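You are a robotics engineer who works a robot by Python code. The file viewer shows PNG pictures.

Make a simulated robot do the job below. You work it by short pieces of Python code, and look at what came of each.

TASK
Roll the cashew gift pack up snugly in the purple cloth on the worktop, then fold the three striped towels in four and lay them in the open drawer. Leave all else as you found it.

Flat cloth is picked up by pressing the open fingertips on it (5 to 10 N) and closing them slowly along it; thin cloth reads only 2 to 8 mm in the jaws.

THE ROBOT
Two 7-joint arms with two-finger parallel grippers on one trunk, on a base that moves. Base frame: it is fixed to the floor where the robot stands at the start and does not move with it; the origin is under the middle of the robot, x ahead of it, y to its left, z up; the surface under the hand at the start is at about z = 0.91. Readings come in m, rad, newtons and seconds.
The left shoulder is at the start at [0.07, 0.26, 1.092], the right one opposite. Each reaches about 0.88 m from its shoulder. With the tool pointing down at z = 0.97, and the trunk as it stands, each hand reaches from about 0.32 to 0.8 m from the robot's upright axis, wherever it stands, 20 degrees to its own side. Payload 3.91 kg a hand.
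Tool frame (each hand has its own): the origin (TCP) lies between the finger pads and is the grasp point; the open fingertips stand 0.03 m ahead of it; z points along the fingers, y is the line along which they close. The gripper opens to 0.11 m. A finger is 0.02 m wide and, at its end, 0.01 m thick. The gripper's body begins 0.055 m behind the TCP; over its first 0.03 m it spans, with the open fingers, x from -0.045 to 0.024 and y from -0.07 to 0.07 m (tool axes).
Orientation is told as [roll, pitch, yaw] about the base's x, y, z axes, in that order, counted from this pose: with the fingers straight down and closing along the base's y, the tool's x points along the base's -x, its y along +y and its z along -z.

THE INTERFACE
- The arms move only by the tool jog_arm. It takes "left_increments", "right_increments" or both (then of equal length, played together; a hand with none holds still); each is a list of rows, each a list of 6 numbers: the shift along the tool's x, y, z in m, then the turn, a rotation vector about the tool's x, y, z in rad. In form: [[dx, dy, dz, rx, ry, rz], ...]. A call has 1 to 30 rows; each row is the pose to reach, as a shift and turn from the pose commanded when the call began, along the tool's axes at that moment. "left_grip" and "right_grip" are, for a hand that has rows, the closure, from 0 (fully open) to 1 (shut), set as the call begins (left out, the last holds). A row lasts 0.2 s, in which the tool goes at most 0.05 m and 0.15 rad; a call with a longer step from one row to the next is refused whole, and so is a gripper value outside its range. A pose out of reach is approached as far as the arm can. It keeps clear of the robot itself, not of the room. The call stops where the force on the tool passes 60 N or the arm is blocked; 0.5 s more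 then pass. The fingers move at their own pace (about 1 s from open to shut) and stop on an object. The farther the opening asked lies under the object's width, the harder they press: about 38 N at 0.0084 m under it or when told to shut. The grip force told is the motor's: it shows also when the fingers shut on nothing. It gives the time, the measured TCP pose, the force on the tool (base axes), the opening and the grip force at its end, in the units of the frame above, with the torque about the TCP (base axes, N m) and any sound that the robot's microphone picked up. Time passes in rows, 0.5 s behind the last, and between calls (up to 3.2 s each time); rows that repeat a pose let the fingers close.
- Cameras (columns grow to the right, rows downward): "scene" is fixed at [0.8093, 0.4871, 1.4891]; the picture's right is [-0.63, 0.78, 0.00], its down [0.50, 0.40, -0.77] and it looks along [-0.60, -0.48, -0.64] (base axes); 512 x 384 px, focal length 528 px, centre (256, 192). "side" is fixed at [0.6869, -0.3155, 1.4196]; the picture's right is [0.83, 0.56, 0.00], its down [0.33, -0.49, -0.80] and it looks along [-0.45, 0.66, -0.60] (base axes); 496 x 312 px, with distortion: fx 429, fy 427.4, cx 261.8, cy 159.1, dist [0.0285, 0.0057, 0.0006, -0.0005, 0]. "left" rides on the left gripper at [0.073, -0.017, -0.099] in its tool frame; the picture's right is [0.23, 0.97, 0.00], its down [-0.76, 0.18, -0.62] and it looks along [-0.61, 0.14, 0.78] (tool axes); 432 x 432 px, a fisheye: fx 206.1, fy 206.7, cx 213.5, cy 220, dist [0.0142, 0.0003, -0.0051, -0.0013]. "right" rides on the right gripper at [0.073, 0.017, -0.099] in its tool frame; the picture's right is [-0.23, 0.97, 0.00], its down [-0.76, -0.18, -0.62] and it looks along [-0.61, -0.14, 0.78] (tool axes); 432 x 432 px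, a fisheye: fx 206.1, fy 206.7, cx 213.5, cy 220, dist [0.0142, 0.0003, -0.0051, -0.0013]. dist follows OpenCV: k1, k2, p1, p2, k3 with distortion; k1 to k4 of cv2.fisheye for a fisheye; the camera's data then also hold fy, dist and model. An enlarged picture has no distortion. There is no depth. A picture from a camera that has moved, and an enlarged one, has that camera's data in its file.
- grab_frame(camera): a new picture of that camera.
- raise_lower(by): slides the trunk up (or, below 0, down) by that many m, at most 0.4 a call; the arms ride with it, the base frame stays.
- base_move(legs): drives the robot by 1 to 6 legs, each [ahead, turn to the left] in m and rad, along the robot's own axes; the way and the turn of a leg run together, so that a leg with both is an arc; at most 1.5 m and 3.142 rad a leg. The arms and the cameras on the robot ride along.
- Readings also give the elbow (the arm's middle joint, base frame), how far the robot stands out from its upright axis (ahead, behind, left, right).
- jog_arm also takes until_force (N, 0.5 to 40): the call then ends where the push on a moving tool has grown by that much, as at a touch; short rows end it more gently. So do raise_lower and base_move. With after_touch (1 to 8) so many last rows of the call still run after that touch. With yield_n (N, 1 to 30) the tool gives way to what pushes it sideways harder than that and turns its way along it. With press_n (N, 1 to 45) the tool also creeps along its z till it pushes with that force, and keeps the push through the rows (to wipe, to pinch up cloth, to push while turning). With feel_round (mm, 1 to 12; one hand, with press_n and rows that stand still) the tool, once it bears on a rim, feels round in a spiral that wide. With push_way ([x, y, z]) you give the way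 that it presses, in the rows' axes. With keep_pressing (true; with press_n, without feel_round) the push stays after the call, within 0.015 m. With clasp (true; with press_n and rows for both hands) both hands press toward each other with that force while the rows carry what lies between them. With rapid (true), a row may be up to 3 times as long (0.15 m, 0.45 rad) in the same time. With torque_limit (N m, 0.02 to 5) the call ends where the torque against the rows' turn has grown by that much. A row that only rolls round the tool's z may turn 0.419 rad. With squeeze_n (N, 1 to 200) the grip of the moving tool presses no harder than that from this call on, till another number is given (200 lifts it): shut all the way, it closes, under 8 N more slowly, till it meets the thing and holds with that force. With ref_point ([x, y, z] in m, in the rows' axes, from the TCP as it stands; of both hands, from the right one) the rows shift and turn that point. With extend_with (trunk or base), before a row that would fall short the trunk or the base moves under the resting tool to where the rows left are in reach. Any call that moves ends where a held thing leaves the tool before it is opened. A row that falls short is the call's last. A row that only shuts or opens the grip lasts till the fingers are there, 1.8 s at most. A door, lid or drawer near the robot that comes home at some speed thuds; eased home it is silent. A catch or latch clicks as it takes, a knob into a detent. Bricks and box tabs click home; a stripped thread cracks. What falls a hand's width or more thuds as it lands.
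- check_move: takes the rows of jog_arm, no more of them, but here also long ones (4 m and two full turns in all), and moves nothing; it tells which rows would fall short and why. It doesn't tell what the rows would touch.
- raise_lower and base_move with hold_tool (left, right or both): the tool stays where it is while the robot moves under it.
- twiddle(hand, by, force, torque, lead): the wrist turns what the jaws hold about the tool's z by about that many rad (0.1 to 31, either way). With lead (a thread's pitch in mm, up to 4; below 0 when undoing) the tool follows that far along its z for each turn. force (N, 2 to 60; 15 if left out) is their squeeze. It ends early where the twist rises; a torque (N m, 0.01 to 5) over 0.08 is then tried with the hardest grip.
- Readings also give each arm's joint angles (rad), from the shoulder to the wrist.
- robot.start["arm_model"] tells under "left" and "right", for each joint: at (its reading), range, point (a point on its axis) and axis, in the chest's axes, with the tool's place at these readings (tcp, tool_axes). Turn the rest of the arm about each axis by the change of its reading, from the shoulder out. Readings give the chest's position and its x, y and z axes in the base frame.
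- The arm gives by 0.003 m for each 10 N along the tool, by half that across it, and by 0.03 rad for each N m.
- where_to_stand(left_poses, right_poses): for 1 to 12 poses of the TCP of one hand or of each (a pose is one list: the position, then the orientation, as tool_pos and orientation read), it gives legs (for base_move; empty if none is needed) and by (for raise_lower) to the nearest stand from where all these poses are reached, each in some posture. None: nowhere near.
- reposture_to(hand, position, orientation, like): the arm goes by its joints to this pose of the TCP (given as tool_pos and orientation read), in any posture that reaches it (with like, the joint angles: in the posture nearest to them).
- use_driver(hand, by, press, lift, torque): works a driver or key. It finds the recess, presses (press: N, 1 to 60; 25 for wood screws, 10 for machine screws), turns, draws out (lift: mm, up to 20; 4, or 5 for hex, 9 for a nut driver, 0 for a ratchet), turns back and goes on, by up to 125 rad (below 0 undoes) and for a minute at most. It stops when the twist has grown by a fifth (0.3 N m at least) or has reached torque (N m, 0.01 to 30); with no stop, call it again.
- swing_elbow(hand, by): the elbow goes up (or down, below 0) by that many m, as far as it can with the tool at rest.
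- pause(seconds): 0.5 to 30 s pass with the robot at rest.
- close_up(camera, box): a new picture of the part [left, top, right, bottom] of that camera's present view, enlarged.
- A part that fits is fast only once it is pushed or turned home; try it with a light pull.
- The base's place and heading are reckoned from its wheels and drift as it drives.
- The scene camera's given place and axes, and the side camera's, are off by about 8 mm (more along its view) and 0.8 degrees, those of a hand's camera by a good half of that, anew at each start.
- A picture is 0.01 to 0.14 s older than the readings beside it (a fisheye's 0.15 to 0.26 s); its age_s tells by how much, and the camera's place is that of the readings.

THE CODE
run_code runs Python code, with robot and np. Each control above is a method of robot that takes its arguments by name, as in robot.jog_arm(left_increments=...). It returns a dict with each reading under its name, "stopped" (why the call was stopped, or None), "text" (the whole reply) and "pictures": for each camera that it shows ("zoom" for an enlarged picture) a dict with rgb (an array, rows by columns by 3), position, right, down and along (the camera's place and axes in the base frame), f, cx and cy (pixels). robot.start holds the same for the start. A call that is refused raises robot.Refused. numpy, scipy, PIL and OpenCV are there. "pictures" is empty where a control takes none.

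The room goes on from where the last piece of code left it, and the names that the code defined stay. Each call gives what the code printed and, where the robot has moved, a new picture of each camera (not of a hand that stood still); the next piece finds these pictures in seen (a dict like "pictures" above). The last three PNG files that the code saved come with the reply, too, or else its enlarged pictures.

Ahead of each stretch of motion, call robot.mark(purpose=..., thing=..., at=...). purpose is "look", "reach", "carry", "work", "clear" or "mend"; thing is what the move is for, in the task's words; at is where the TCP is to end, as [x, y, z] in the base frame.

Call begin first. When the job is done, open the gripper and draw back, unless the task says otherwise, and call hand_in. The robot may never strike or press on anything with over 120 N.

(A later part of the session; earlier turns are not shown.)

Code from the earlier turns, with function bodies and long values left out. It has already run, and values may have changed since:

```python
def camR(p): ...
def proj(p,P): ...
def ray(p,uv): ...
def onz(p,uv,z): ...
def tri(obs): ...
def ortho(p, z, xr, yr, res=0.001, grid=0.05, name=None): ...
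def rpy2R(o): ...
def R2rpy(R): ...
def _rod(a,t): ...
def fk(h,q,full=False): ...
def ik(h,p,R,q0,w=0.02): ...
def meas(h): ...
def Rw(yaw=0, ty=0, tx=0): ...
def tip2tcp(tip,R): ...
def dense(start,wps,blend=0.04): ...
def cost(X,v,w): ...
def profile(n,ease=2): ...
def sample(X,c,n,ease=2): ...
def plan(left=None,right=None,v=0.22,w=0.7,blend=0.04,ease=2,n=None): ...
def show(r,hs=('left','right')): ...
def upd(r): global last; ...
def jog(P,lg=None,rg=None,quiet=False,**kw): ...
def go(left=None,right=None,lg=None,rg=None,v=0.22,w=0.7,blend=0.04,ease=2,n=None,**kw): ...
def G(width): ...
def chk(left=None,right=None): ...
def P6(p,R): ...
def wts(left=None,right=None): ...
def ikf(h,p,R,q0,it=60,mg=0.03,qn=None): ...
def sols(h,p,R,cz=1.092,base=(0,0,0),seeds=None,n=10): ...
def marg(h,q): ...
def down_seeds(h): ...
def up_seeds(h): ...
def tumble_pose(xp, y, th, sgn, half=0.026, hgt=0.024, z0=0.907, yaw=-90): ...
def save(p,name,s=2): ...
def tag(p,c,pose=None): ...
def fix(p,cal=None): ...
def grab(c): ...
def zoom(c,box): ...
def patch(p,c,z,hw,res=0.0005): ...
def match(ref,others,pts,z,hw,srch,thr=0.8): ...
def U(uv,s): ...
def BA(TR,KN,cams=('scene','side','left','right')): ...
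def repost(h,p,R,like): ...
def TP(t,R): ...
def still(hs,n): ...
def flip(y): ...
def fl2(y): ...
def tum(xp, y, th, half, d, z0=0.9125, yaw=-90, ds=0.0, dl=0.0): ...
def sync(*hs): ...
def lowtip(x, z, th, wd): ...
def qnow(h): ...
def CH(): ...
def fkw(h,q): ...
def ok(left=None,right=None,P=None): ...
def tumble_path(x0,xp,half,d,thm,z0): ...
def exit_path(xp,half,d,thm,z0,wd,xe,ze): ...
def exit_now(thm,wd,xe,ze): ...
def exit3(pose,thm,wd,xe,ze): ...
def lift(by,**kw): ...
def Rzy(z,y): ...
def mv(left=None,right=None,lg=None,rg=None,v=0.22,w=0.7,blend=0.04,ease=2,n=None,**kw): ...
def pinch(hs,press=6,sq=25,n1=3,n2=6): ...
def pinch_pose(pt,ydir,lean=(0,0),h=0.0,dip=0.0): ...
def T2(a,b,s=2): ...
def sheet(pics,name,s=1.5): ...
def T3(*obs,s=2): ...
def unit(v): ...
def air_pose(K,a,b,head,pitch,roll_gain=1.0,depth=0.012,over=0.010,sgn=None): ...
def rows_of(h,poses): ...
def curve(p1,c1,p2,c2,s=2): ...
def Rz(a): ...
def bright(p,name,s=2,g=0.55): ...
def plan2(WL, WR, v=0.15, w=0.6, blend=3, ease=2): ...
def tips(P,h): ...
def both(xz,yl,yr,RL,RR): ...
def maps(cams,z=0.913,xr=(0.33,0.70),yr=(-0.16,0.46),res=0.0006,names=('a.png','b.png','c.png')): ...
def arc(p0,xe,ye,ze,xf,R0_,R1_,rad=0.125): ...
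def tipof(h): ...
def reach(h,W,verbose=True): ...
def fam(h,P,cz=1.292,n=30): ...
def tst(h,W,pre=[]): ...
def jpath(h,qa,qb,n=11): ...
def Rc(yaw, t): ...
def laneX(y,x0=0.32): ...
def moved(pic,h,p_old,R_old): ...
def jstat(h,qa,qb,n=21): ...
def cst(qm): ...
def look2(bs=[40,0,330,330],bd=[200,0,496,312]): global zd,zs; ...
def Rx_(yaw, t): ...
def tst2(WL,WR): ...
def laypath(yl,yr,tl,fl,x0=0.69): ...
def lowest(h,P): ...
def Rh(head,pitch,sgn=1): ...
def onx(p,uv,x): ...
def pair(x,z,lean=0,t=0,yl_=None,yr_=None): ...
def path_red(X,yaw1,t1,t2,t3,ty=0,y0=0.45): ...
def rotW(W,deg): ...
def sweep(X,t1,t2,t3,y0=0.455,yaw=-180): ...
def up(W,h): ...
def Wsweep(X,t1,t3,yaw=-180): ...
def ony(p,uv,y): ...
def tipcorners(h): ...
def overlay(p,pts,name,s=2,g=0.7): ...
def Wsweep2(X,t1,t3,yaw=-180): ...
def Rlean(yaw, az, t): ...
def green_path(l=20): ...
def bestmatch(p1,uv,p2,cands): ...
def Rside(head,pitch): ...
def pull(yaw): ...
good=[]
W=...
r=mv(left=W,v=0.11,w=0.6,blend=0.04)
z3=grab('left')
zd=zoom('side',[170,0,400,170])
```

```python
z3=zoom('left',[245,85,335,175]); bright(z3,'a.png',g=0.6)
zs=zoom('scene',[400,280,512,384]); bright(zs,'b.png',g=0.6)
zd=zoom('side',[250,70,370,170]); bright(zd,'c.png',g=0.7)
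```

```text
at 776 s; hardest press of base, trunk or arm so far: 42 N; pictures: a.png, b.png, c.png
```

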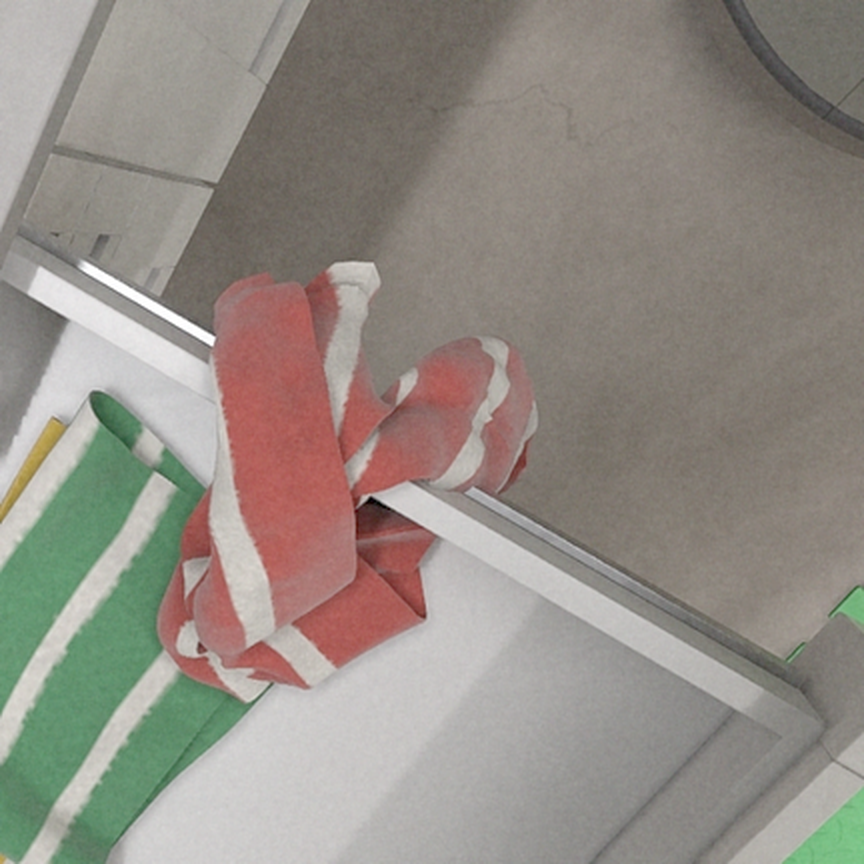

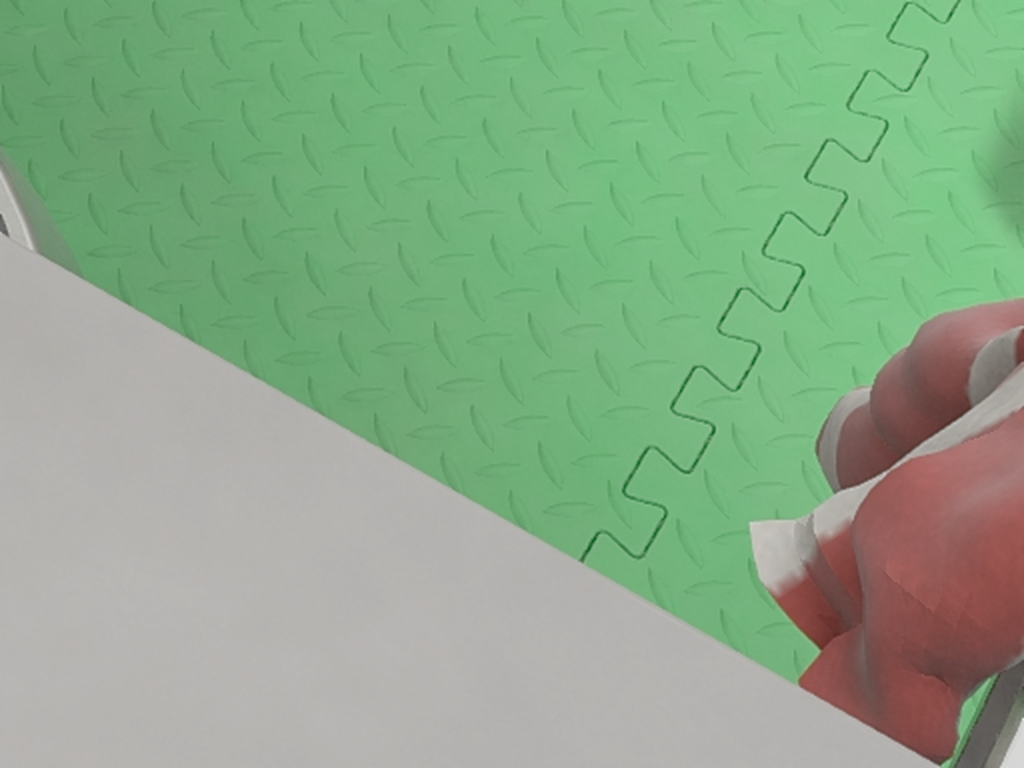

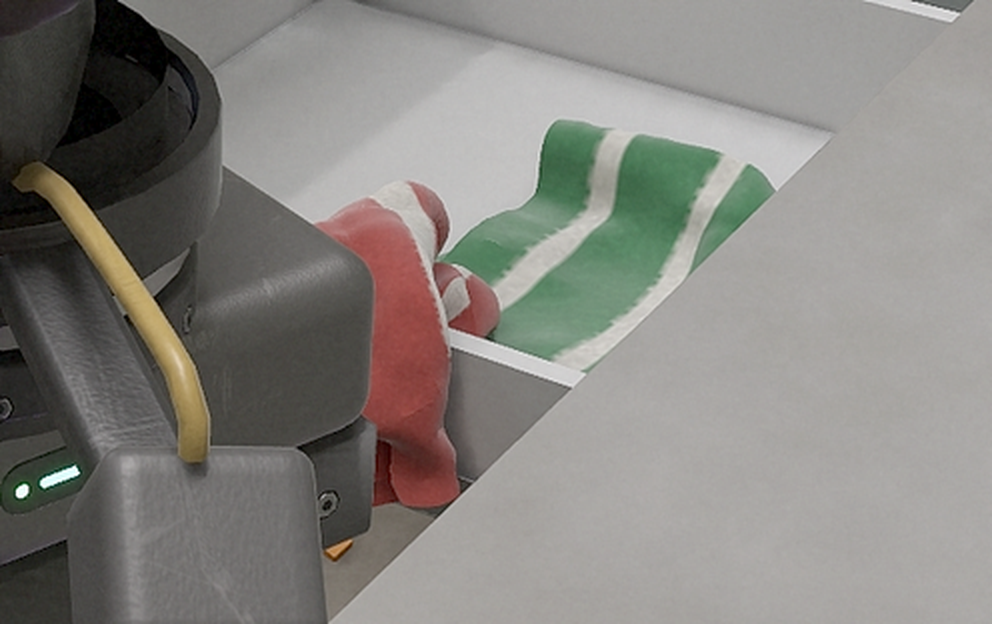

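```python
for uv in [(215,350),(212,400),(405,483),(380,410),(470,490)]: print(uv,onz(z3,U(uv,2),0.84))
for uv in [(355,575),(250,650),(215,480),(300,285),(330,420)]: print(uv,onz(z3,U(uv,2),0.875))
T3((z3,(255,645)),(zd,(395,185)))
T3((z3,(213,400)),(zd,(448,330)))
T3((z3,(375,265)),(zs,(752,523)))
ortho(z3,0.86,(0.05,0.33),(0.42,0.70),0.00035,grid=0.02,name='a.png')
```

```text
(215, 350) [0.2596 0.5221 0.84  ]
(212, 400) [0.2499 0.5394 0.84  ]
(405, 483) [0.1544 0.5303 0.84  ]
(380, 410) [0.1817 0.5113 0.84  ]
(470, 490) [0.1285 0.5205 0.84  ]
(355, 575) [0.1517 0.5654 0.875 ]
(250, 650) [0.1732 0.6145 0.875 ]
(215, 480) [0.2281 0.5605 0.875 ]
(300, 285) [0.2375 0.4841 0.875 ]
(330, 420) [0.1978 0.5195 0.875 ]
[0.1691 0.6156 0.851 ] [0.0036 0.0036]
[0.2448 0.5359 0.8426] [0.0053 0.0053]
[0.2192 0.4674 0.7813] [0.0032 0.0032]
at 776 s; hardest press of base, trunk or arm so far: 42 N; pictures: a.png
```

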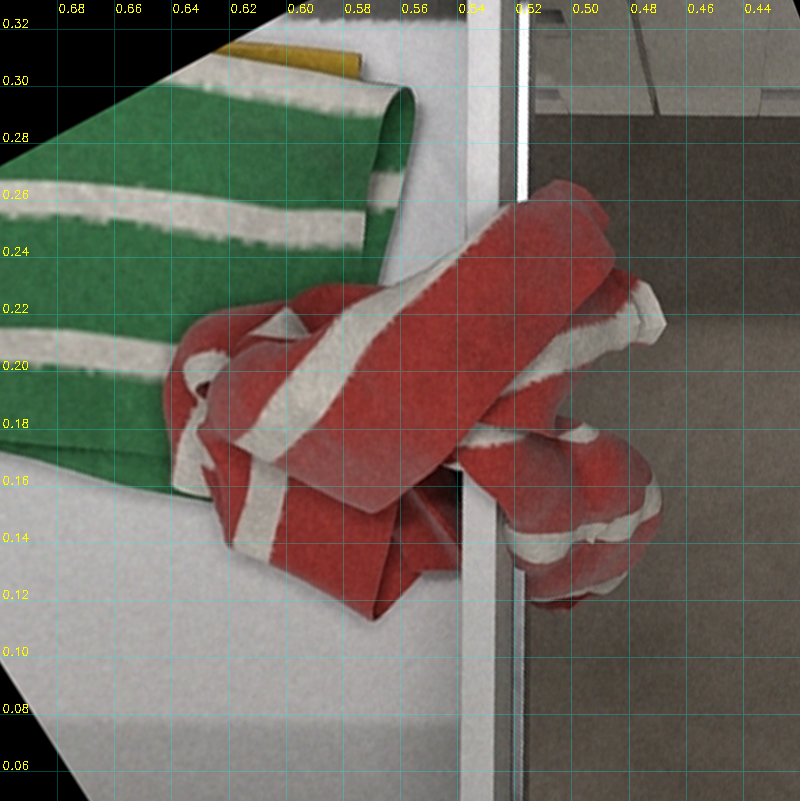

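```python
sync()
W=[TP((0.20,0.53,1.25),Rlean(-265,15,10)),TP((0.195,0.555,1.05),Rw(-270)),TP((0.195,0.56,0.91),Rw(-270))]
robot.mark(purpose='mend',thing='red striped towel (slipped onto the drawer wall)',at=[0.195,0.56,0.852])
r=mv(left=W,lg=0.0,v=0.22,w=0.6,blend=0.05); print('lean' in r['text'])
z2=grab('left'); bright(z2,'a.png',g=0.6)
ortho(z2,0.855,(0.05,0.33),(0.42,0.70),0.00035,grid=0.02,name='b.png')
```

```text
left [0.1943 0.562  0.9393] [ 0.1 -0.1 90. ] F [1.0, 0.1, 0.6] w 0.1098 g 0.0 q [1.735, 0.808, -2.187, 1.874, -1.066, -0.035, -2.714]
t 779.3 stopped None
False
at 779 s; hardest press of base, trunk or arm so far: 42 N; pictures: scene, left, side, a.png, b.png
```

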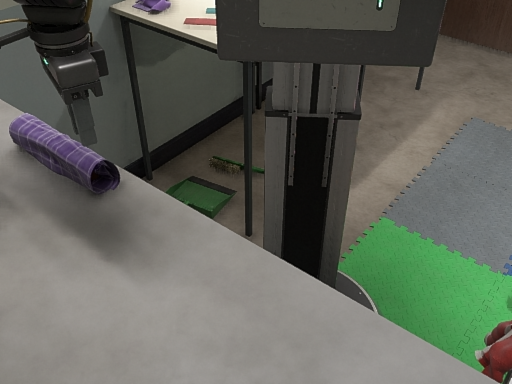

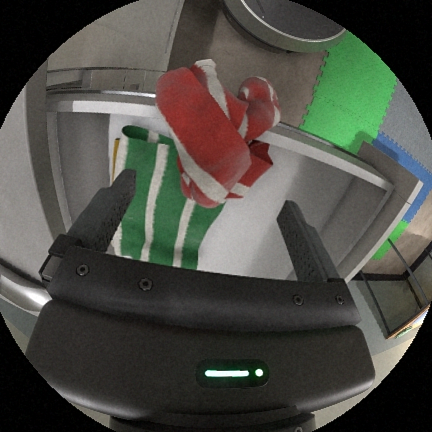

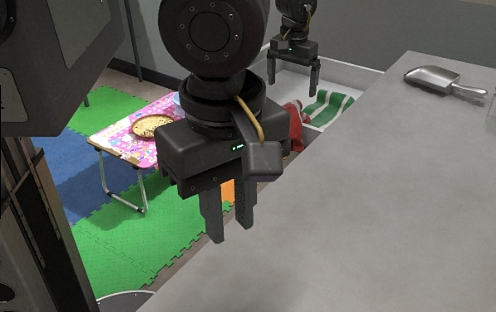

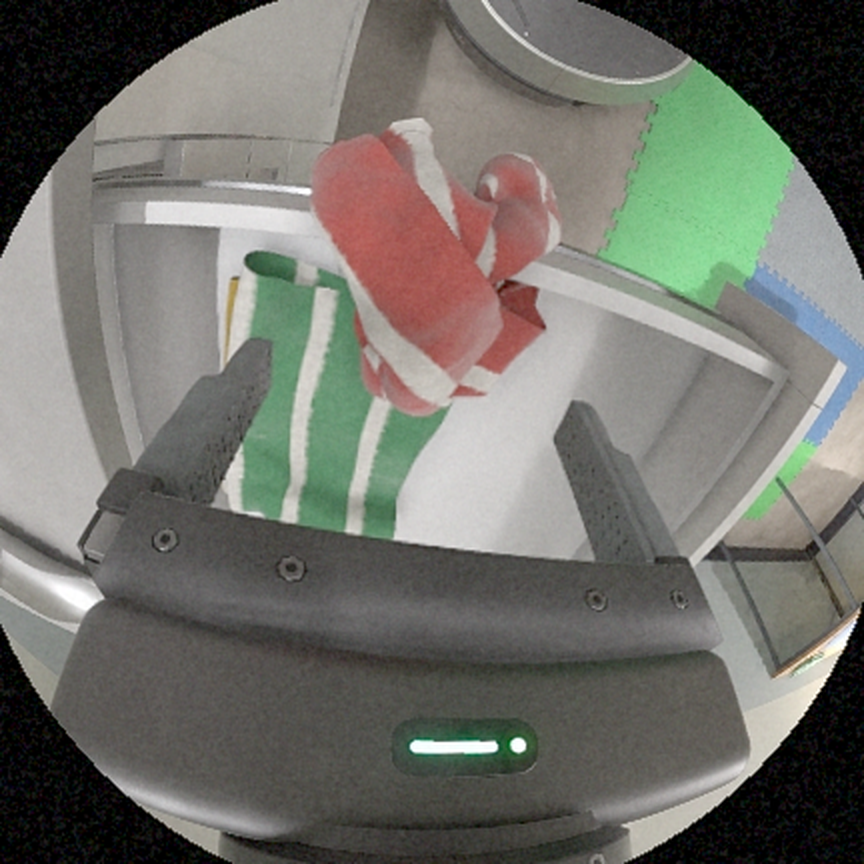

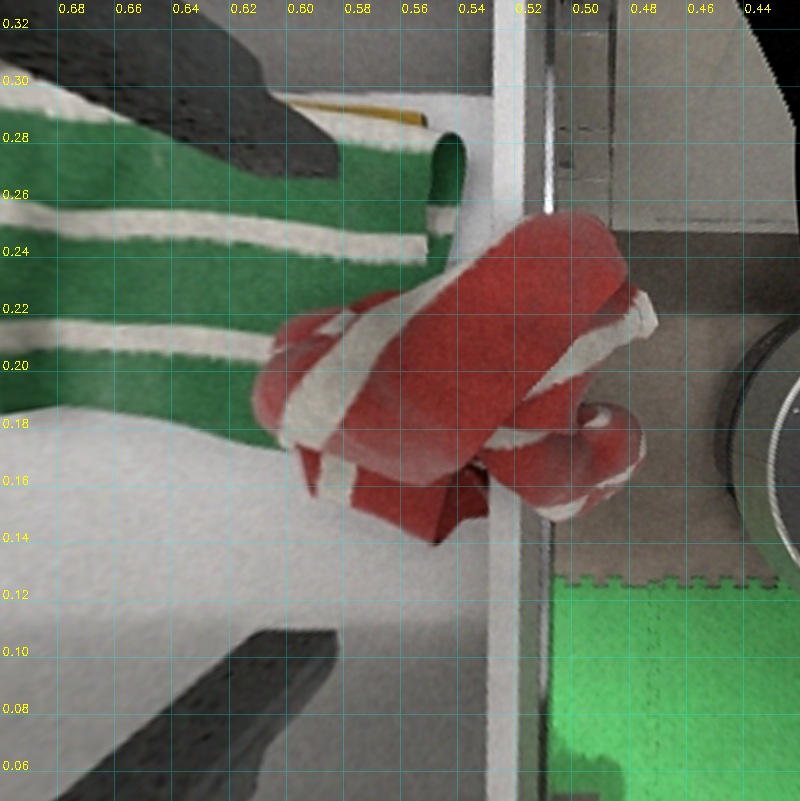

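```python
W=[TP((0.196,0.555,0.818),Rw(-270))]
robot.mark(purpose='mend',thing='red striped towel (slipped onto the drawer wall)',at=list(map(float,W[-1][0])))
r=mv(left=W,v=0.10); 
r=jog(still(['left'],7),lg=1.0,squeeze_n=40); print('lean' in r['text'])
z3=zoom('left',[110,70,320,280]); bright(z3,'a.png',g=0.6)
zd=zoom('side',[250,60,370,160]); bright(zd,'c.png',g=0.7)
```

```text
left [0.1952 0.556  0.8479] [ 0.  -0.1 90. ] F [0.8, 0.1, 0.0] w 0.1098 g 0.0 q [1.52, 0.747, -2.201, 1.724, -0.916, -0.133, -2.791]
t 781.2 stopped None
left [0.1959 0.5564 0.8481] [ 0.  -0.1 90. ] F [0.6, 0.0, 0.3] w 0.0058 g 4.8 q [1.52, 0.745, -2.201, 1.721, -0.918, -0.131, -2.793]
t 787.6 stopped None
False
at 788 s; hardest press of base, trunk or arm so far: 42 N; pictures: scene, left, side, a.png, c.png
```

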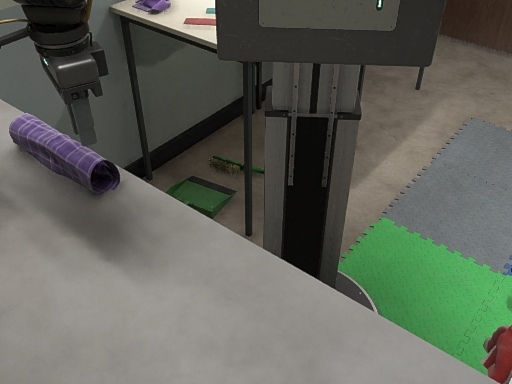

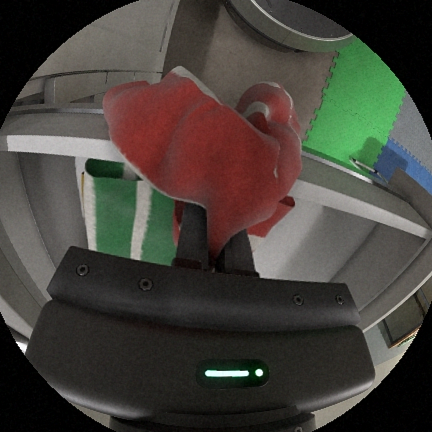

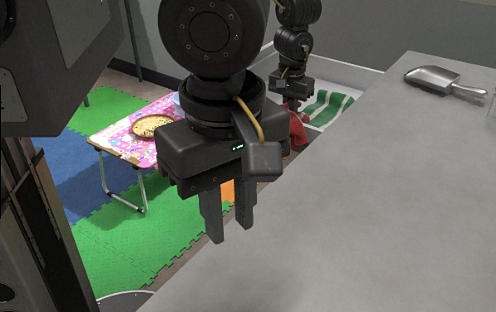

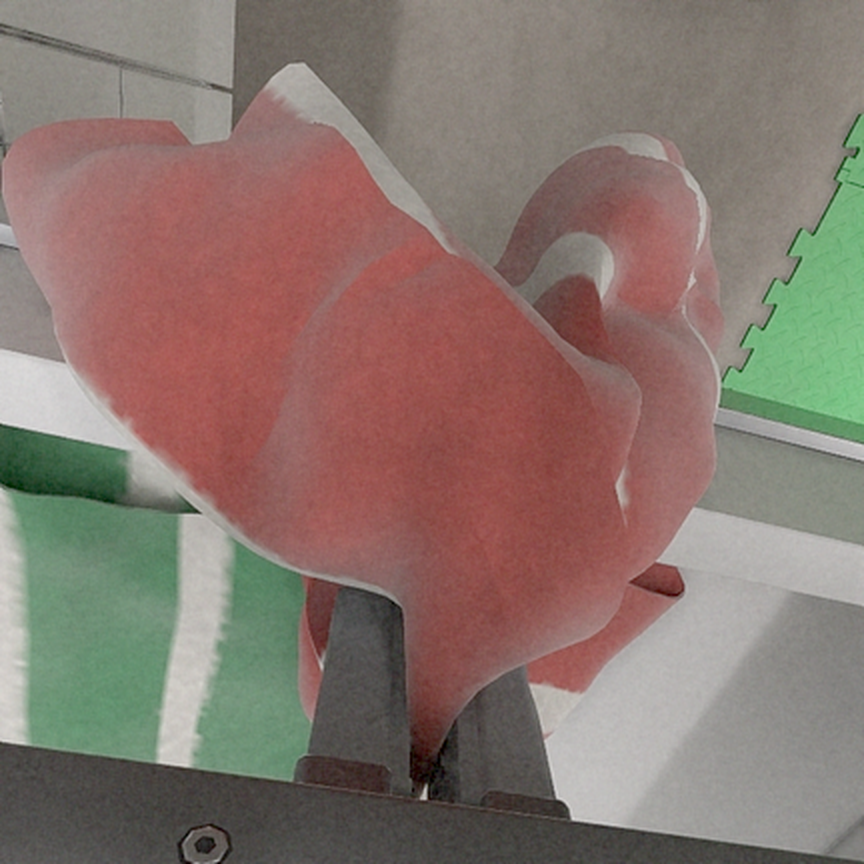

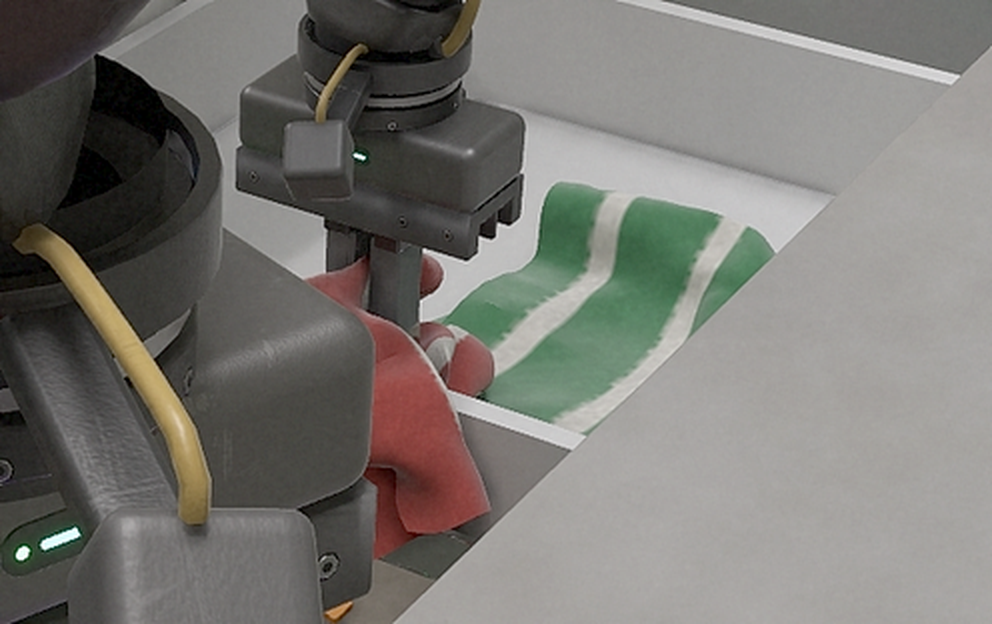

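```python
W=[TP((0.19,0.56,0.90),Rw(-270)),TP((0.16,0.575,0.98),Rw(-268))]
robot.mark(purpose='mend',thing='red striped towel (lift it off the wall)',at=list(map(float,W[-1][0])))
r=mv(left=W,v=0.08,lg=1.0,squeeze_n=40); print('lean' in r['text'])
z2=grab('left'); bright(z2,'a.png',g=0.6)
zd=zoom('side',[220,20,370,160]); bright(zd,'c.png',g=0.7)
```

```text
left [0.1597 0.5759 1.0098] [-0.1  0.1 91.8] F [0.7, -0.1, -0.1] w 0.0056 g 4.3 q [1.911, 0.941, -2.157, 2.0, -1.21, 0.056, -2.695]
t 790.6 stopped None
False
at 791 s; hardest press of base, trunk or arm so far: 42 N; pictures: scene, left, side, a.png, c.png
```

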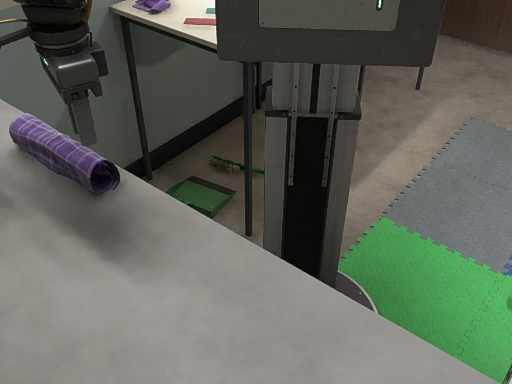

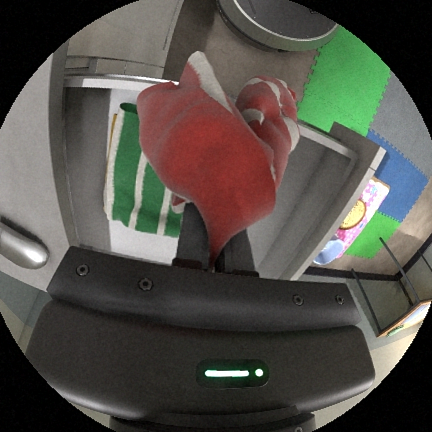

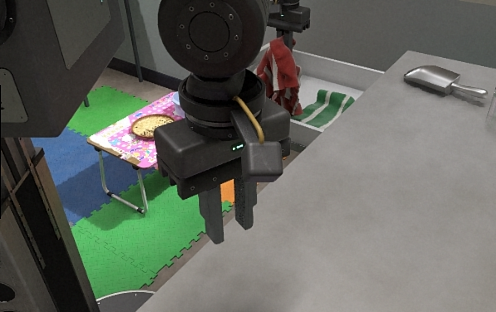

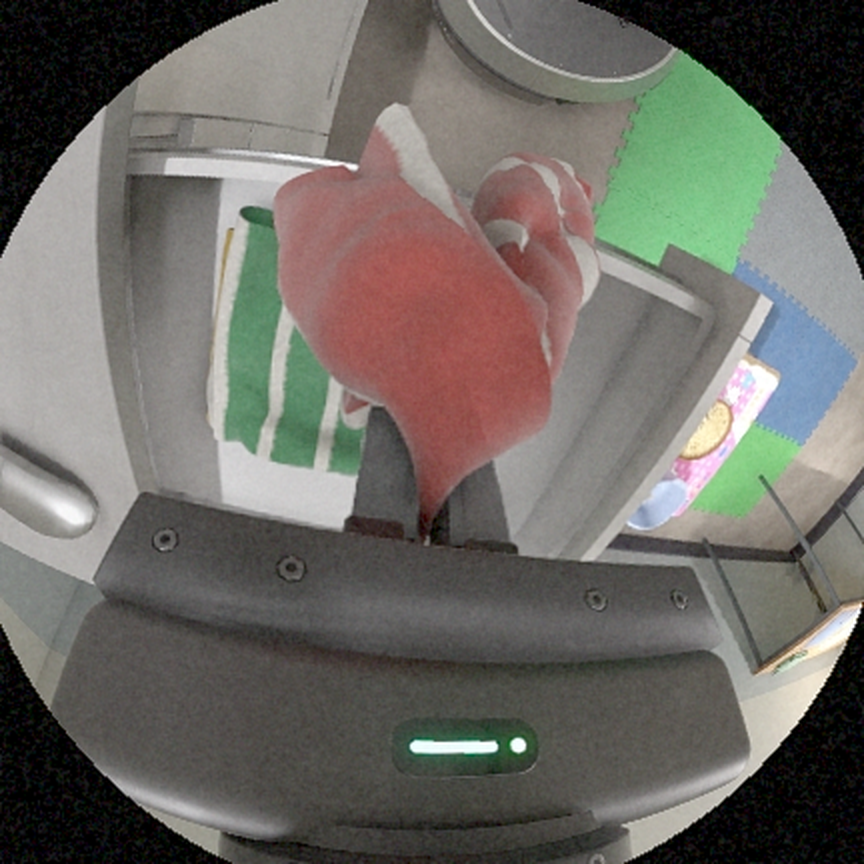

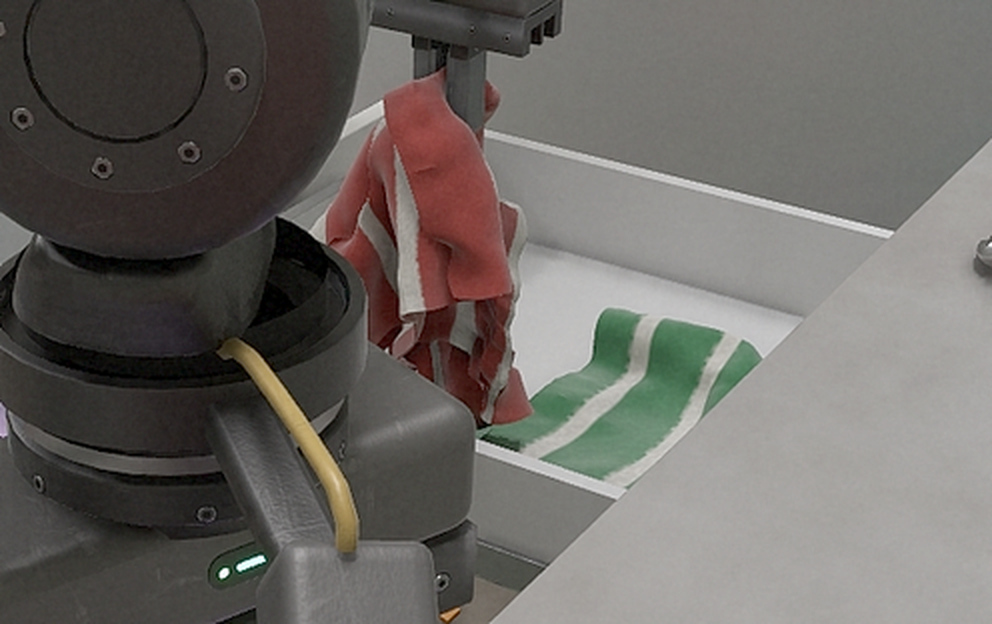

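```python
r=jog(still(['left'],2),lg=1.0,squeeze_n=200)
```

```text
left [0.1599 0.5759 1.0095] [ 0.   0.1 91.8] F [0.9, -0.1, -0.1] w 0.0056 g 4.6 q [1.909, 0.939, -2.157, 1.998, -1.21, 0.056, -2.695]
t 791.6 stopped None
at 792 s; hardest press of base, trunk or arm so far: 42 N; pictures: scene, side
```

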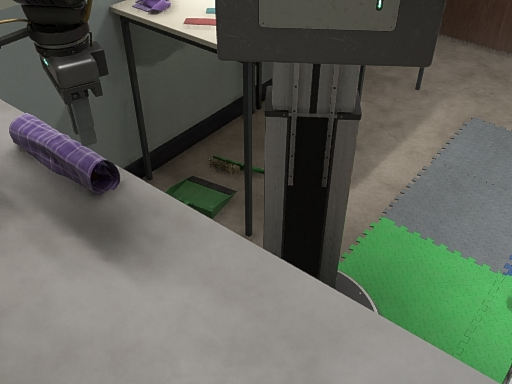

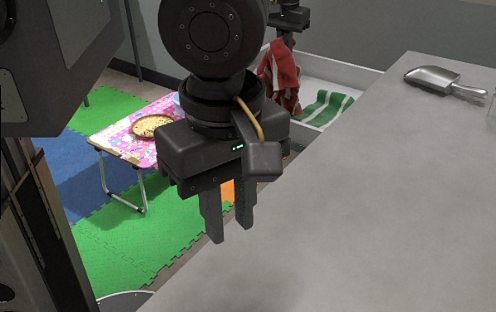

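```python
W=[TP((0.17,0.575,1.18),Rw(-265)),TP((0.29,0.56,1.25),Rw(-255)),TP((0.39,0.47,1.26),Rw(-245))]
robot.mark(purpose='mend',thing='red striped towel (carry it to the worktop)',at=list(map(float,W[-1][0])))
r=mv(left=W,v=0.12,w=0.5); print('lean' in r['text'])
if not r['stopped']:
    r=robot.base_move(legs=[[0,-0.599]]); upd(r); sync(); show(r)
    print(r['text'][-330:])
    look2([0,0,400,384],[150,0,496,312])
```

```text
left [0.3895 0.4717 1.2892] [  0.1  -0.1 114.8] F [0.9, 0.6, -0.2] w 0.0054 g 3.9 q [2.367, 0.117, -2.325, 1.278, -1.243, 0.927, -2.3]
t 797.2 stopped None
False
left [0.5861 0.1733 1.2899] [-0.2  0.1 80.9] F [1.0, -0.3, -0.5] w 0.0041 g 38.3 q [2.368, 0.124, -2.318, 1.285, -1.239, 0.92, -2.293]
right [ 0.3587 -0.3315  1.1287] [  0.   -0.2 124.9] F [-0.1, -0.1, 0.0] w 0.024 g 0.0 q [2.335, 0.918, -2.154, 2.482, -1.255, 0.314, 0.874]
t 799.8 stopped None
ow: [0.264, -0.544, 1.452]
trunk travel left (down, up): [-0.801, 0.139]
robot x, y, heading: [0.0007, -0.0006, -0.0]
stands out: [0.64, 0.28, 0.36, 0.62]
chest position: [0.0005, -0.0009, 1.2907]
chest axes: [[1.0, 0.0027, -0.0001], [-0.0027, 1.0, 0.0008], [0.0001, -0.0008, 1.0]]
hardest press of base, trunk or arm so far: 42 N
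at 800 s; hardest press of base, trunk or arm so far: 42 N; pictures: scene, right, left, side, a.png, b.png
```

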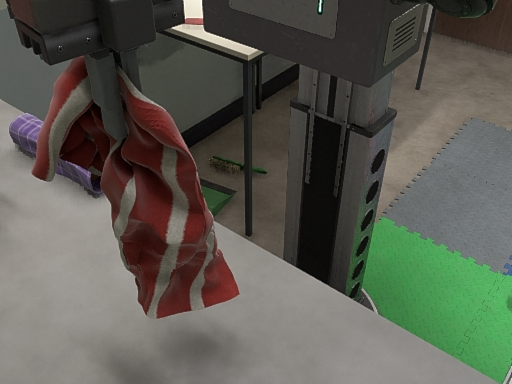

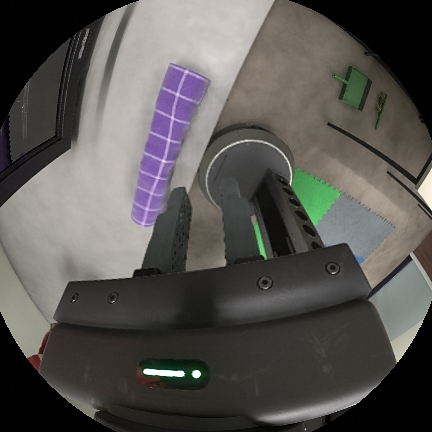

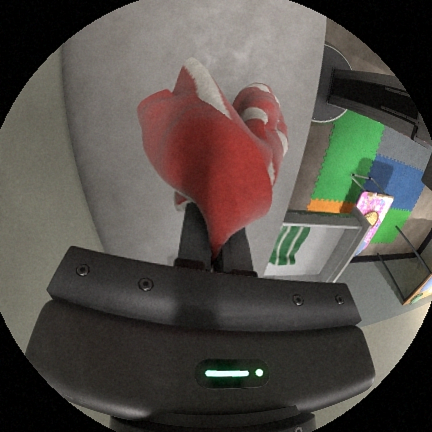

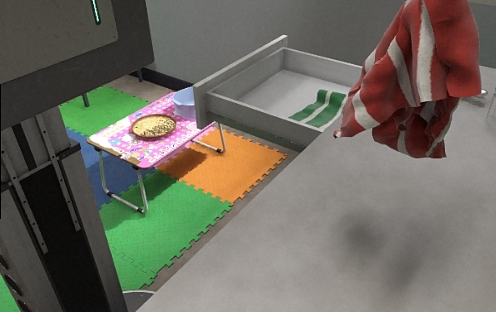

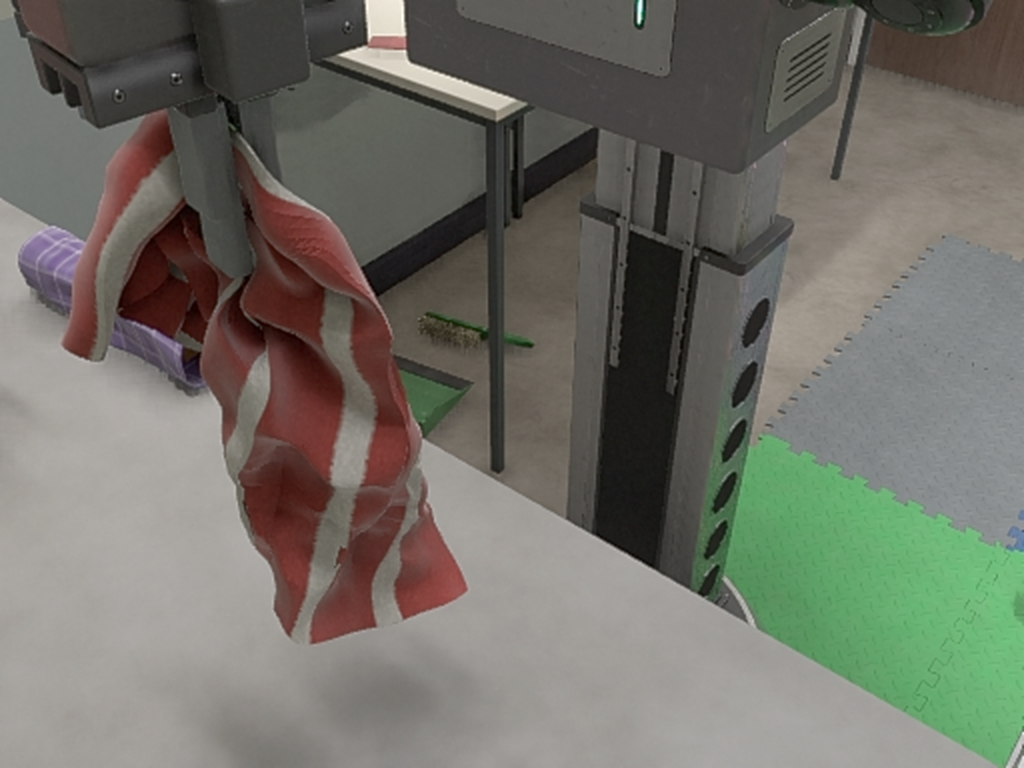

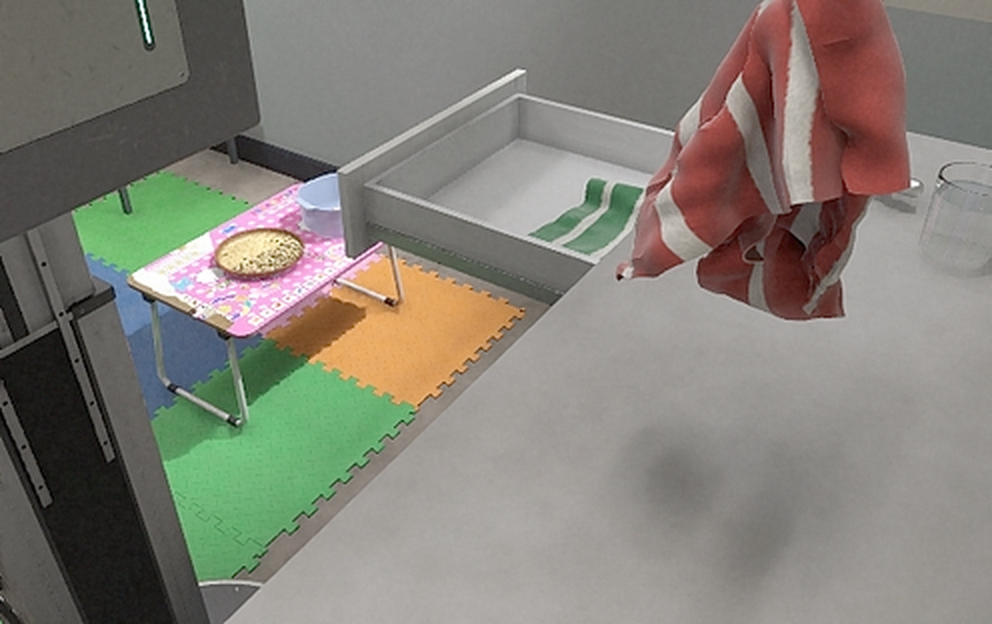

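```python
zs=zoom('scene',[90,190,270,340]); zd=zoom('side',[320,60,480,190]); bright(zs,'a.png',g=0.6); bright(zd,'b.png',g=0.6)
```

```text
at 802 s; hardest press of base, trunk or arm so far: 42 N; pictures: a.png, b.png
```

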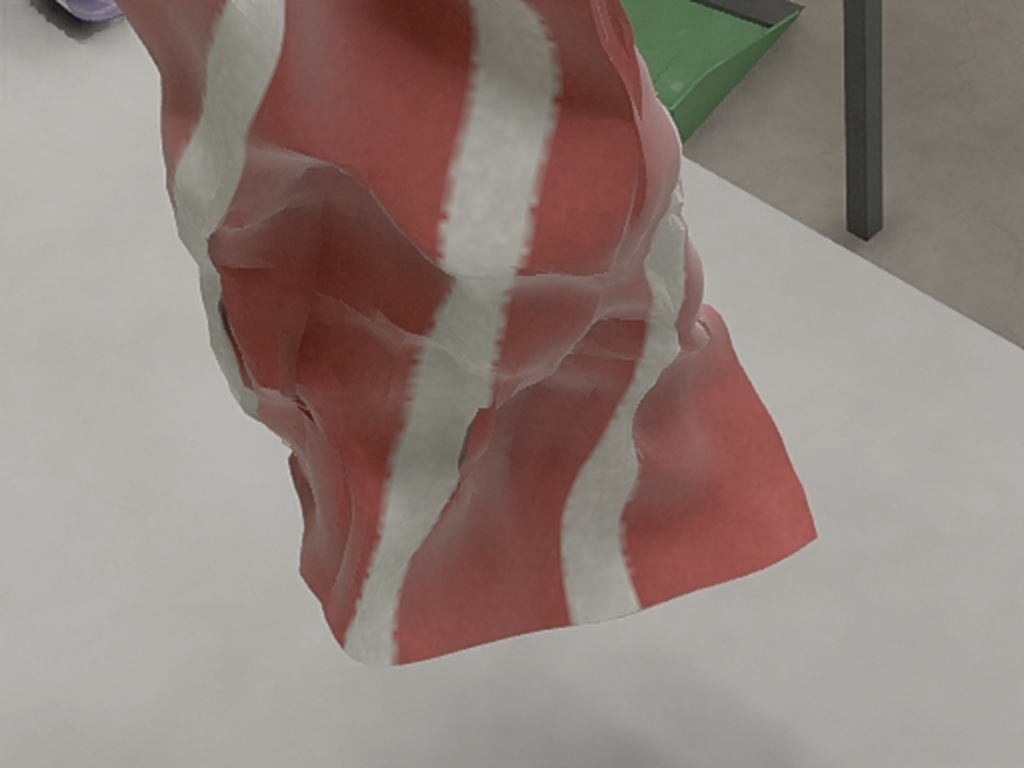

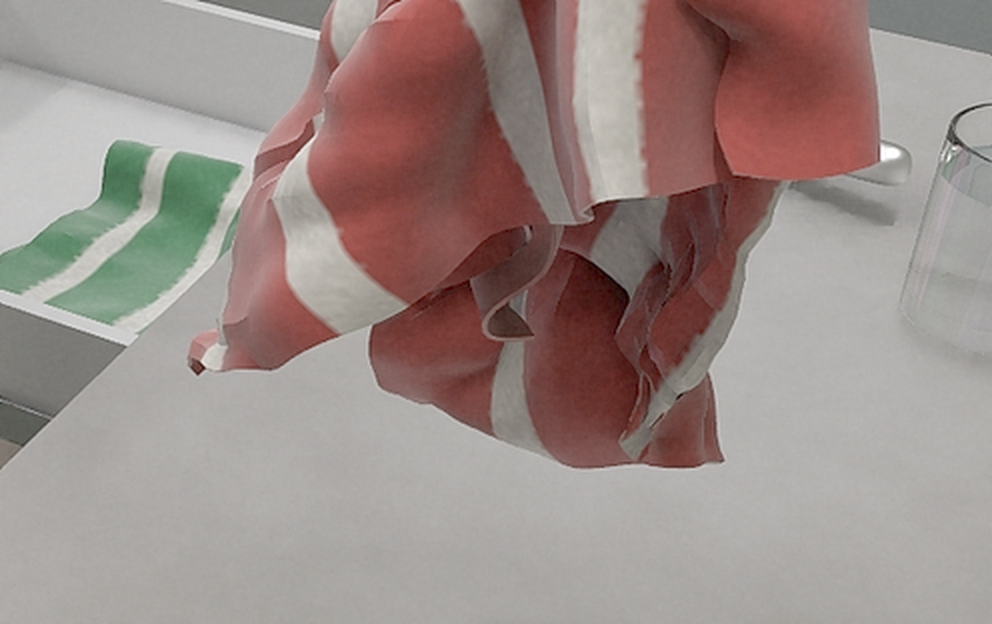

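```python
A=T3((zs,(817,537)),(zd,(378,387)))
B=T3((zs,(605,617)),(zd,(520,447)))
C_=T3((zs,(712,308)),(zd,(372,325)))
D=T3((zs,(370,663)),(zd,(722,460)))
zs2=zoom('scene',[10,40,190,220]); bright(zs2,'a.png',g=0.6)
zl=zoom('left',[120,40,310,230]); bright(zl,'b.png',g=0.6)
```

```text
[0.5229 0.2457 1.0485] [0.0052 0.0052]
[0.5726 0.2298 1.0561] [0.0034 0.0034]
[0.5227 0.2139 1.0923] [0.0002 0.0002]
[0.626  0.2188 1.083 ] [0.0002 0.0002]
at 802 s; hardest press of base, trunk or arm so far: 42 N; pictures: a.png, b.png
```

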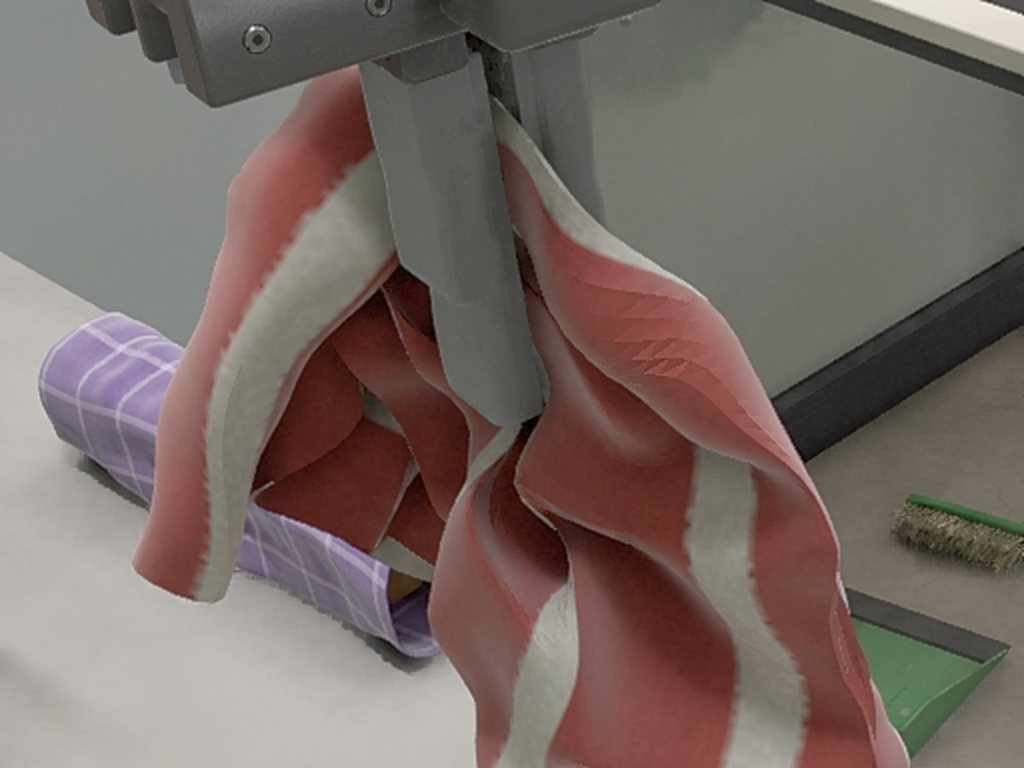

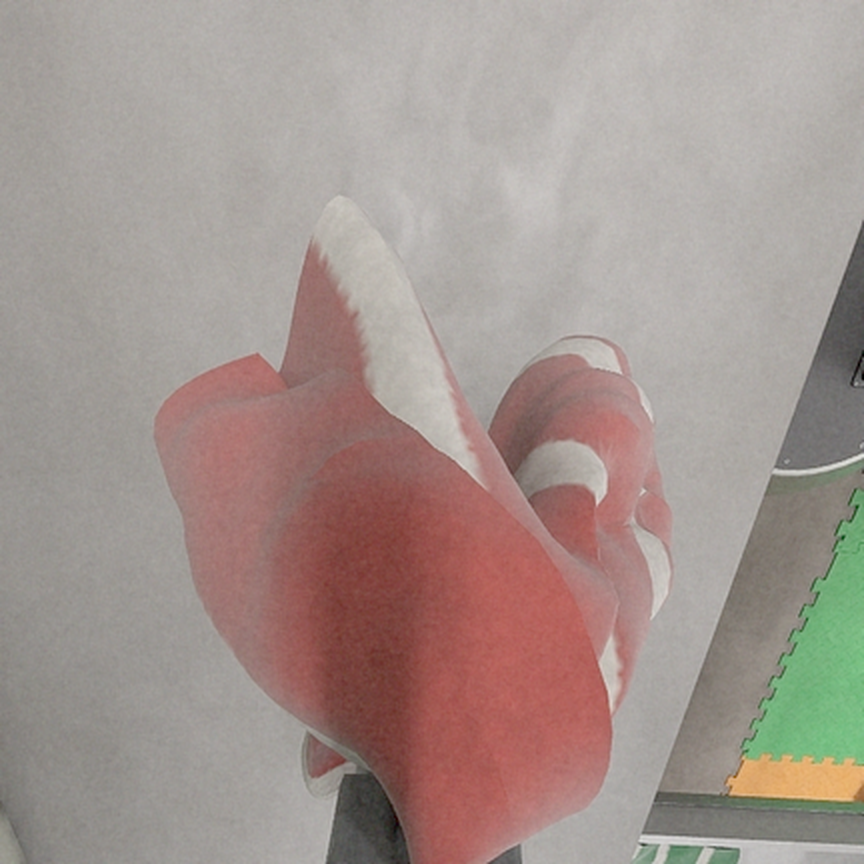

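```python
sync()
WL=[TP((0.585,0.14,1.285),Rw(81+35)),TP((0.585,0.105,1.30),Rw(81+70))]
WR=[TP((0.39,-0.20,1.12),Rh(85,55,-1)),TP((0.445,-0.02,1.105),Rh(52,12,-1))]
P=plan2(WL,WR,v=0.16,w=0.65,blend=3)
if ok(P=P):
    robot.mark(purpose='reach',thing='red striped towel (first corner)',at=list(map(float,WR[-1][0])))
    r=jog(P,rg=G(0.05)); print('lean' in r['text'])
    zr=zoom('right',[110,50,320,260]); zd=zoom('side',[200,30,450,280]); zs=zoom('scene',[20,60,300,330])
    bright(zr,'a.png',g=0.6); bright(zd,'b.png',g=0.6); bright(zs,'c.png',g=0.6)
```

```text
right hand would fall short: row 13, 14, 15 (row 13: joint 4 at its end (1 is at the shoulder); short by 0.012 m and 0.07 rad; another posture of the arm reaches the last pose; with extend_with the robot looks for a place from which the rows are in reach)
at 802 s; hardest press of base, trunk or arm so far: 42 N; pictures: scene, side
```

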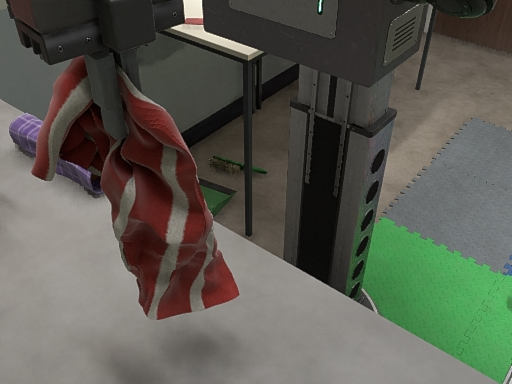

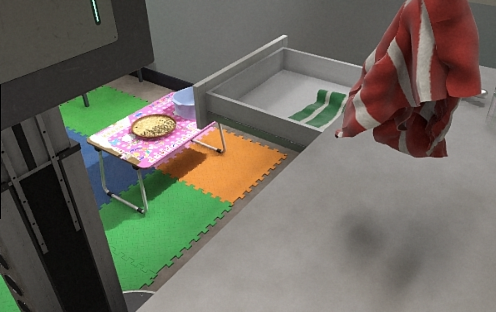

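```python
WL=[TP((0.59,0.145,1.285),Rw(81+35)),TP((0.60,0.115,1.30),Rw(81+70))]
WR=[TP((0.415,-0.17,1.11),Rh(88,55,-1)),TP((0.46,-0.005,1.10),Rh(54,12,-1))]
P=plan2(WL,WR,v=0.16,w=0.65,blend=3)
if ok(P=P):
    robot.mark(purpose='reach',thing='red striped towel (first corner)',at=list(map(float,WR[-1][0])))
    r=jog(P,rg=G(0.05)); print('lean' in r['text'])
    zr=zoom('right',[110,50,320,260]); zd=zoom('side',[200,30,450,280]); zs=zoom('scene',[20,60,300,330])
    bright(zr,'a.png',g=0.6); bright(zd,'b.png',g=0.6); bright(zs,'c.png',g=0.6)
```

```text
left [0.6005 0.1162 1.3299] [  0.   -0.2 150.9] F [0.6, -0.2, -0.3] w 0.0037 g 38.5 q [2.384, -0.131, -2.51, 0.99, -1.244, 1.215, -1.175]
right [ 0.4428 -0.0281  1.1057] [ -0.5 -77.9  54.4] F [0.4, 0.2, 0.2] w 0.05 g 0.1 q [1.131, 0.721, -1.74, 2.412, 0.311, -0.752, 0.991]
t 805.8 stopped None
False
at 806 s; hardest press of base, trunk or arm so far: 42 N; pictures: scene, right, left, side, a.png, b.png, c.png
```

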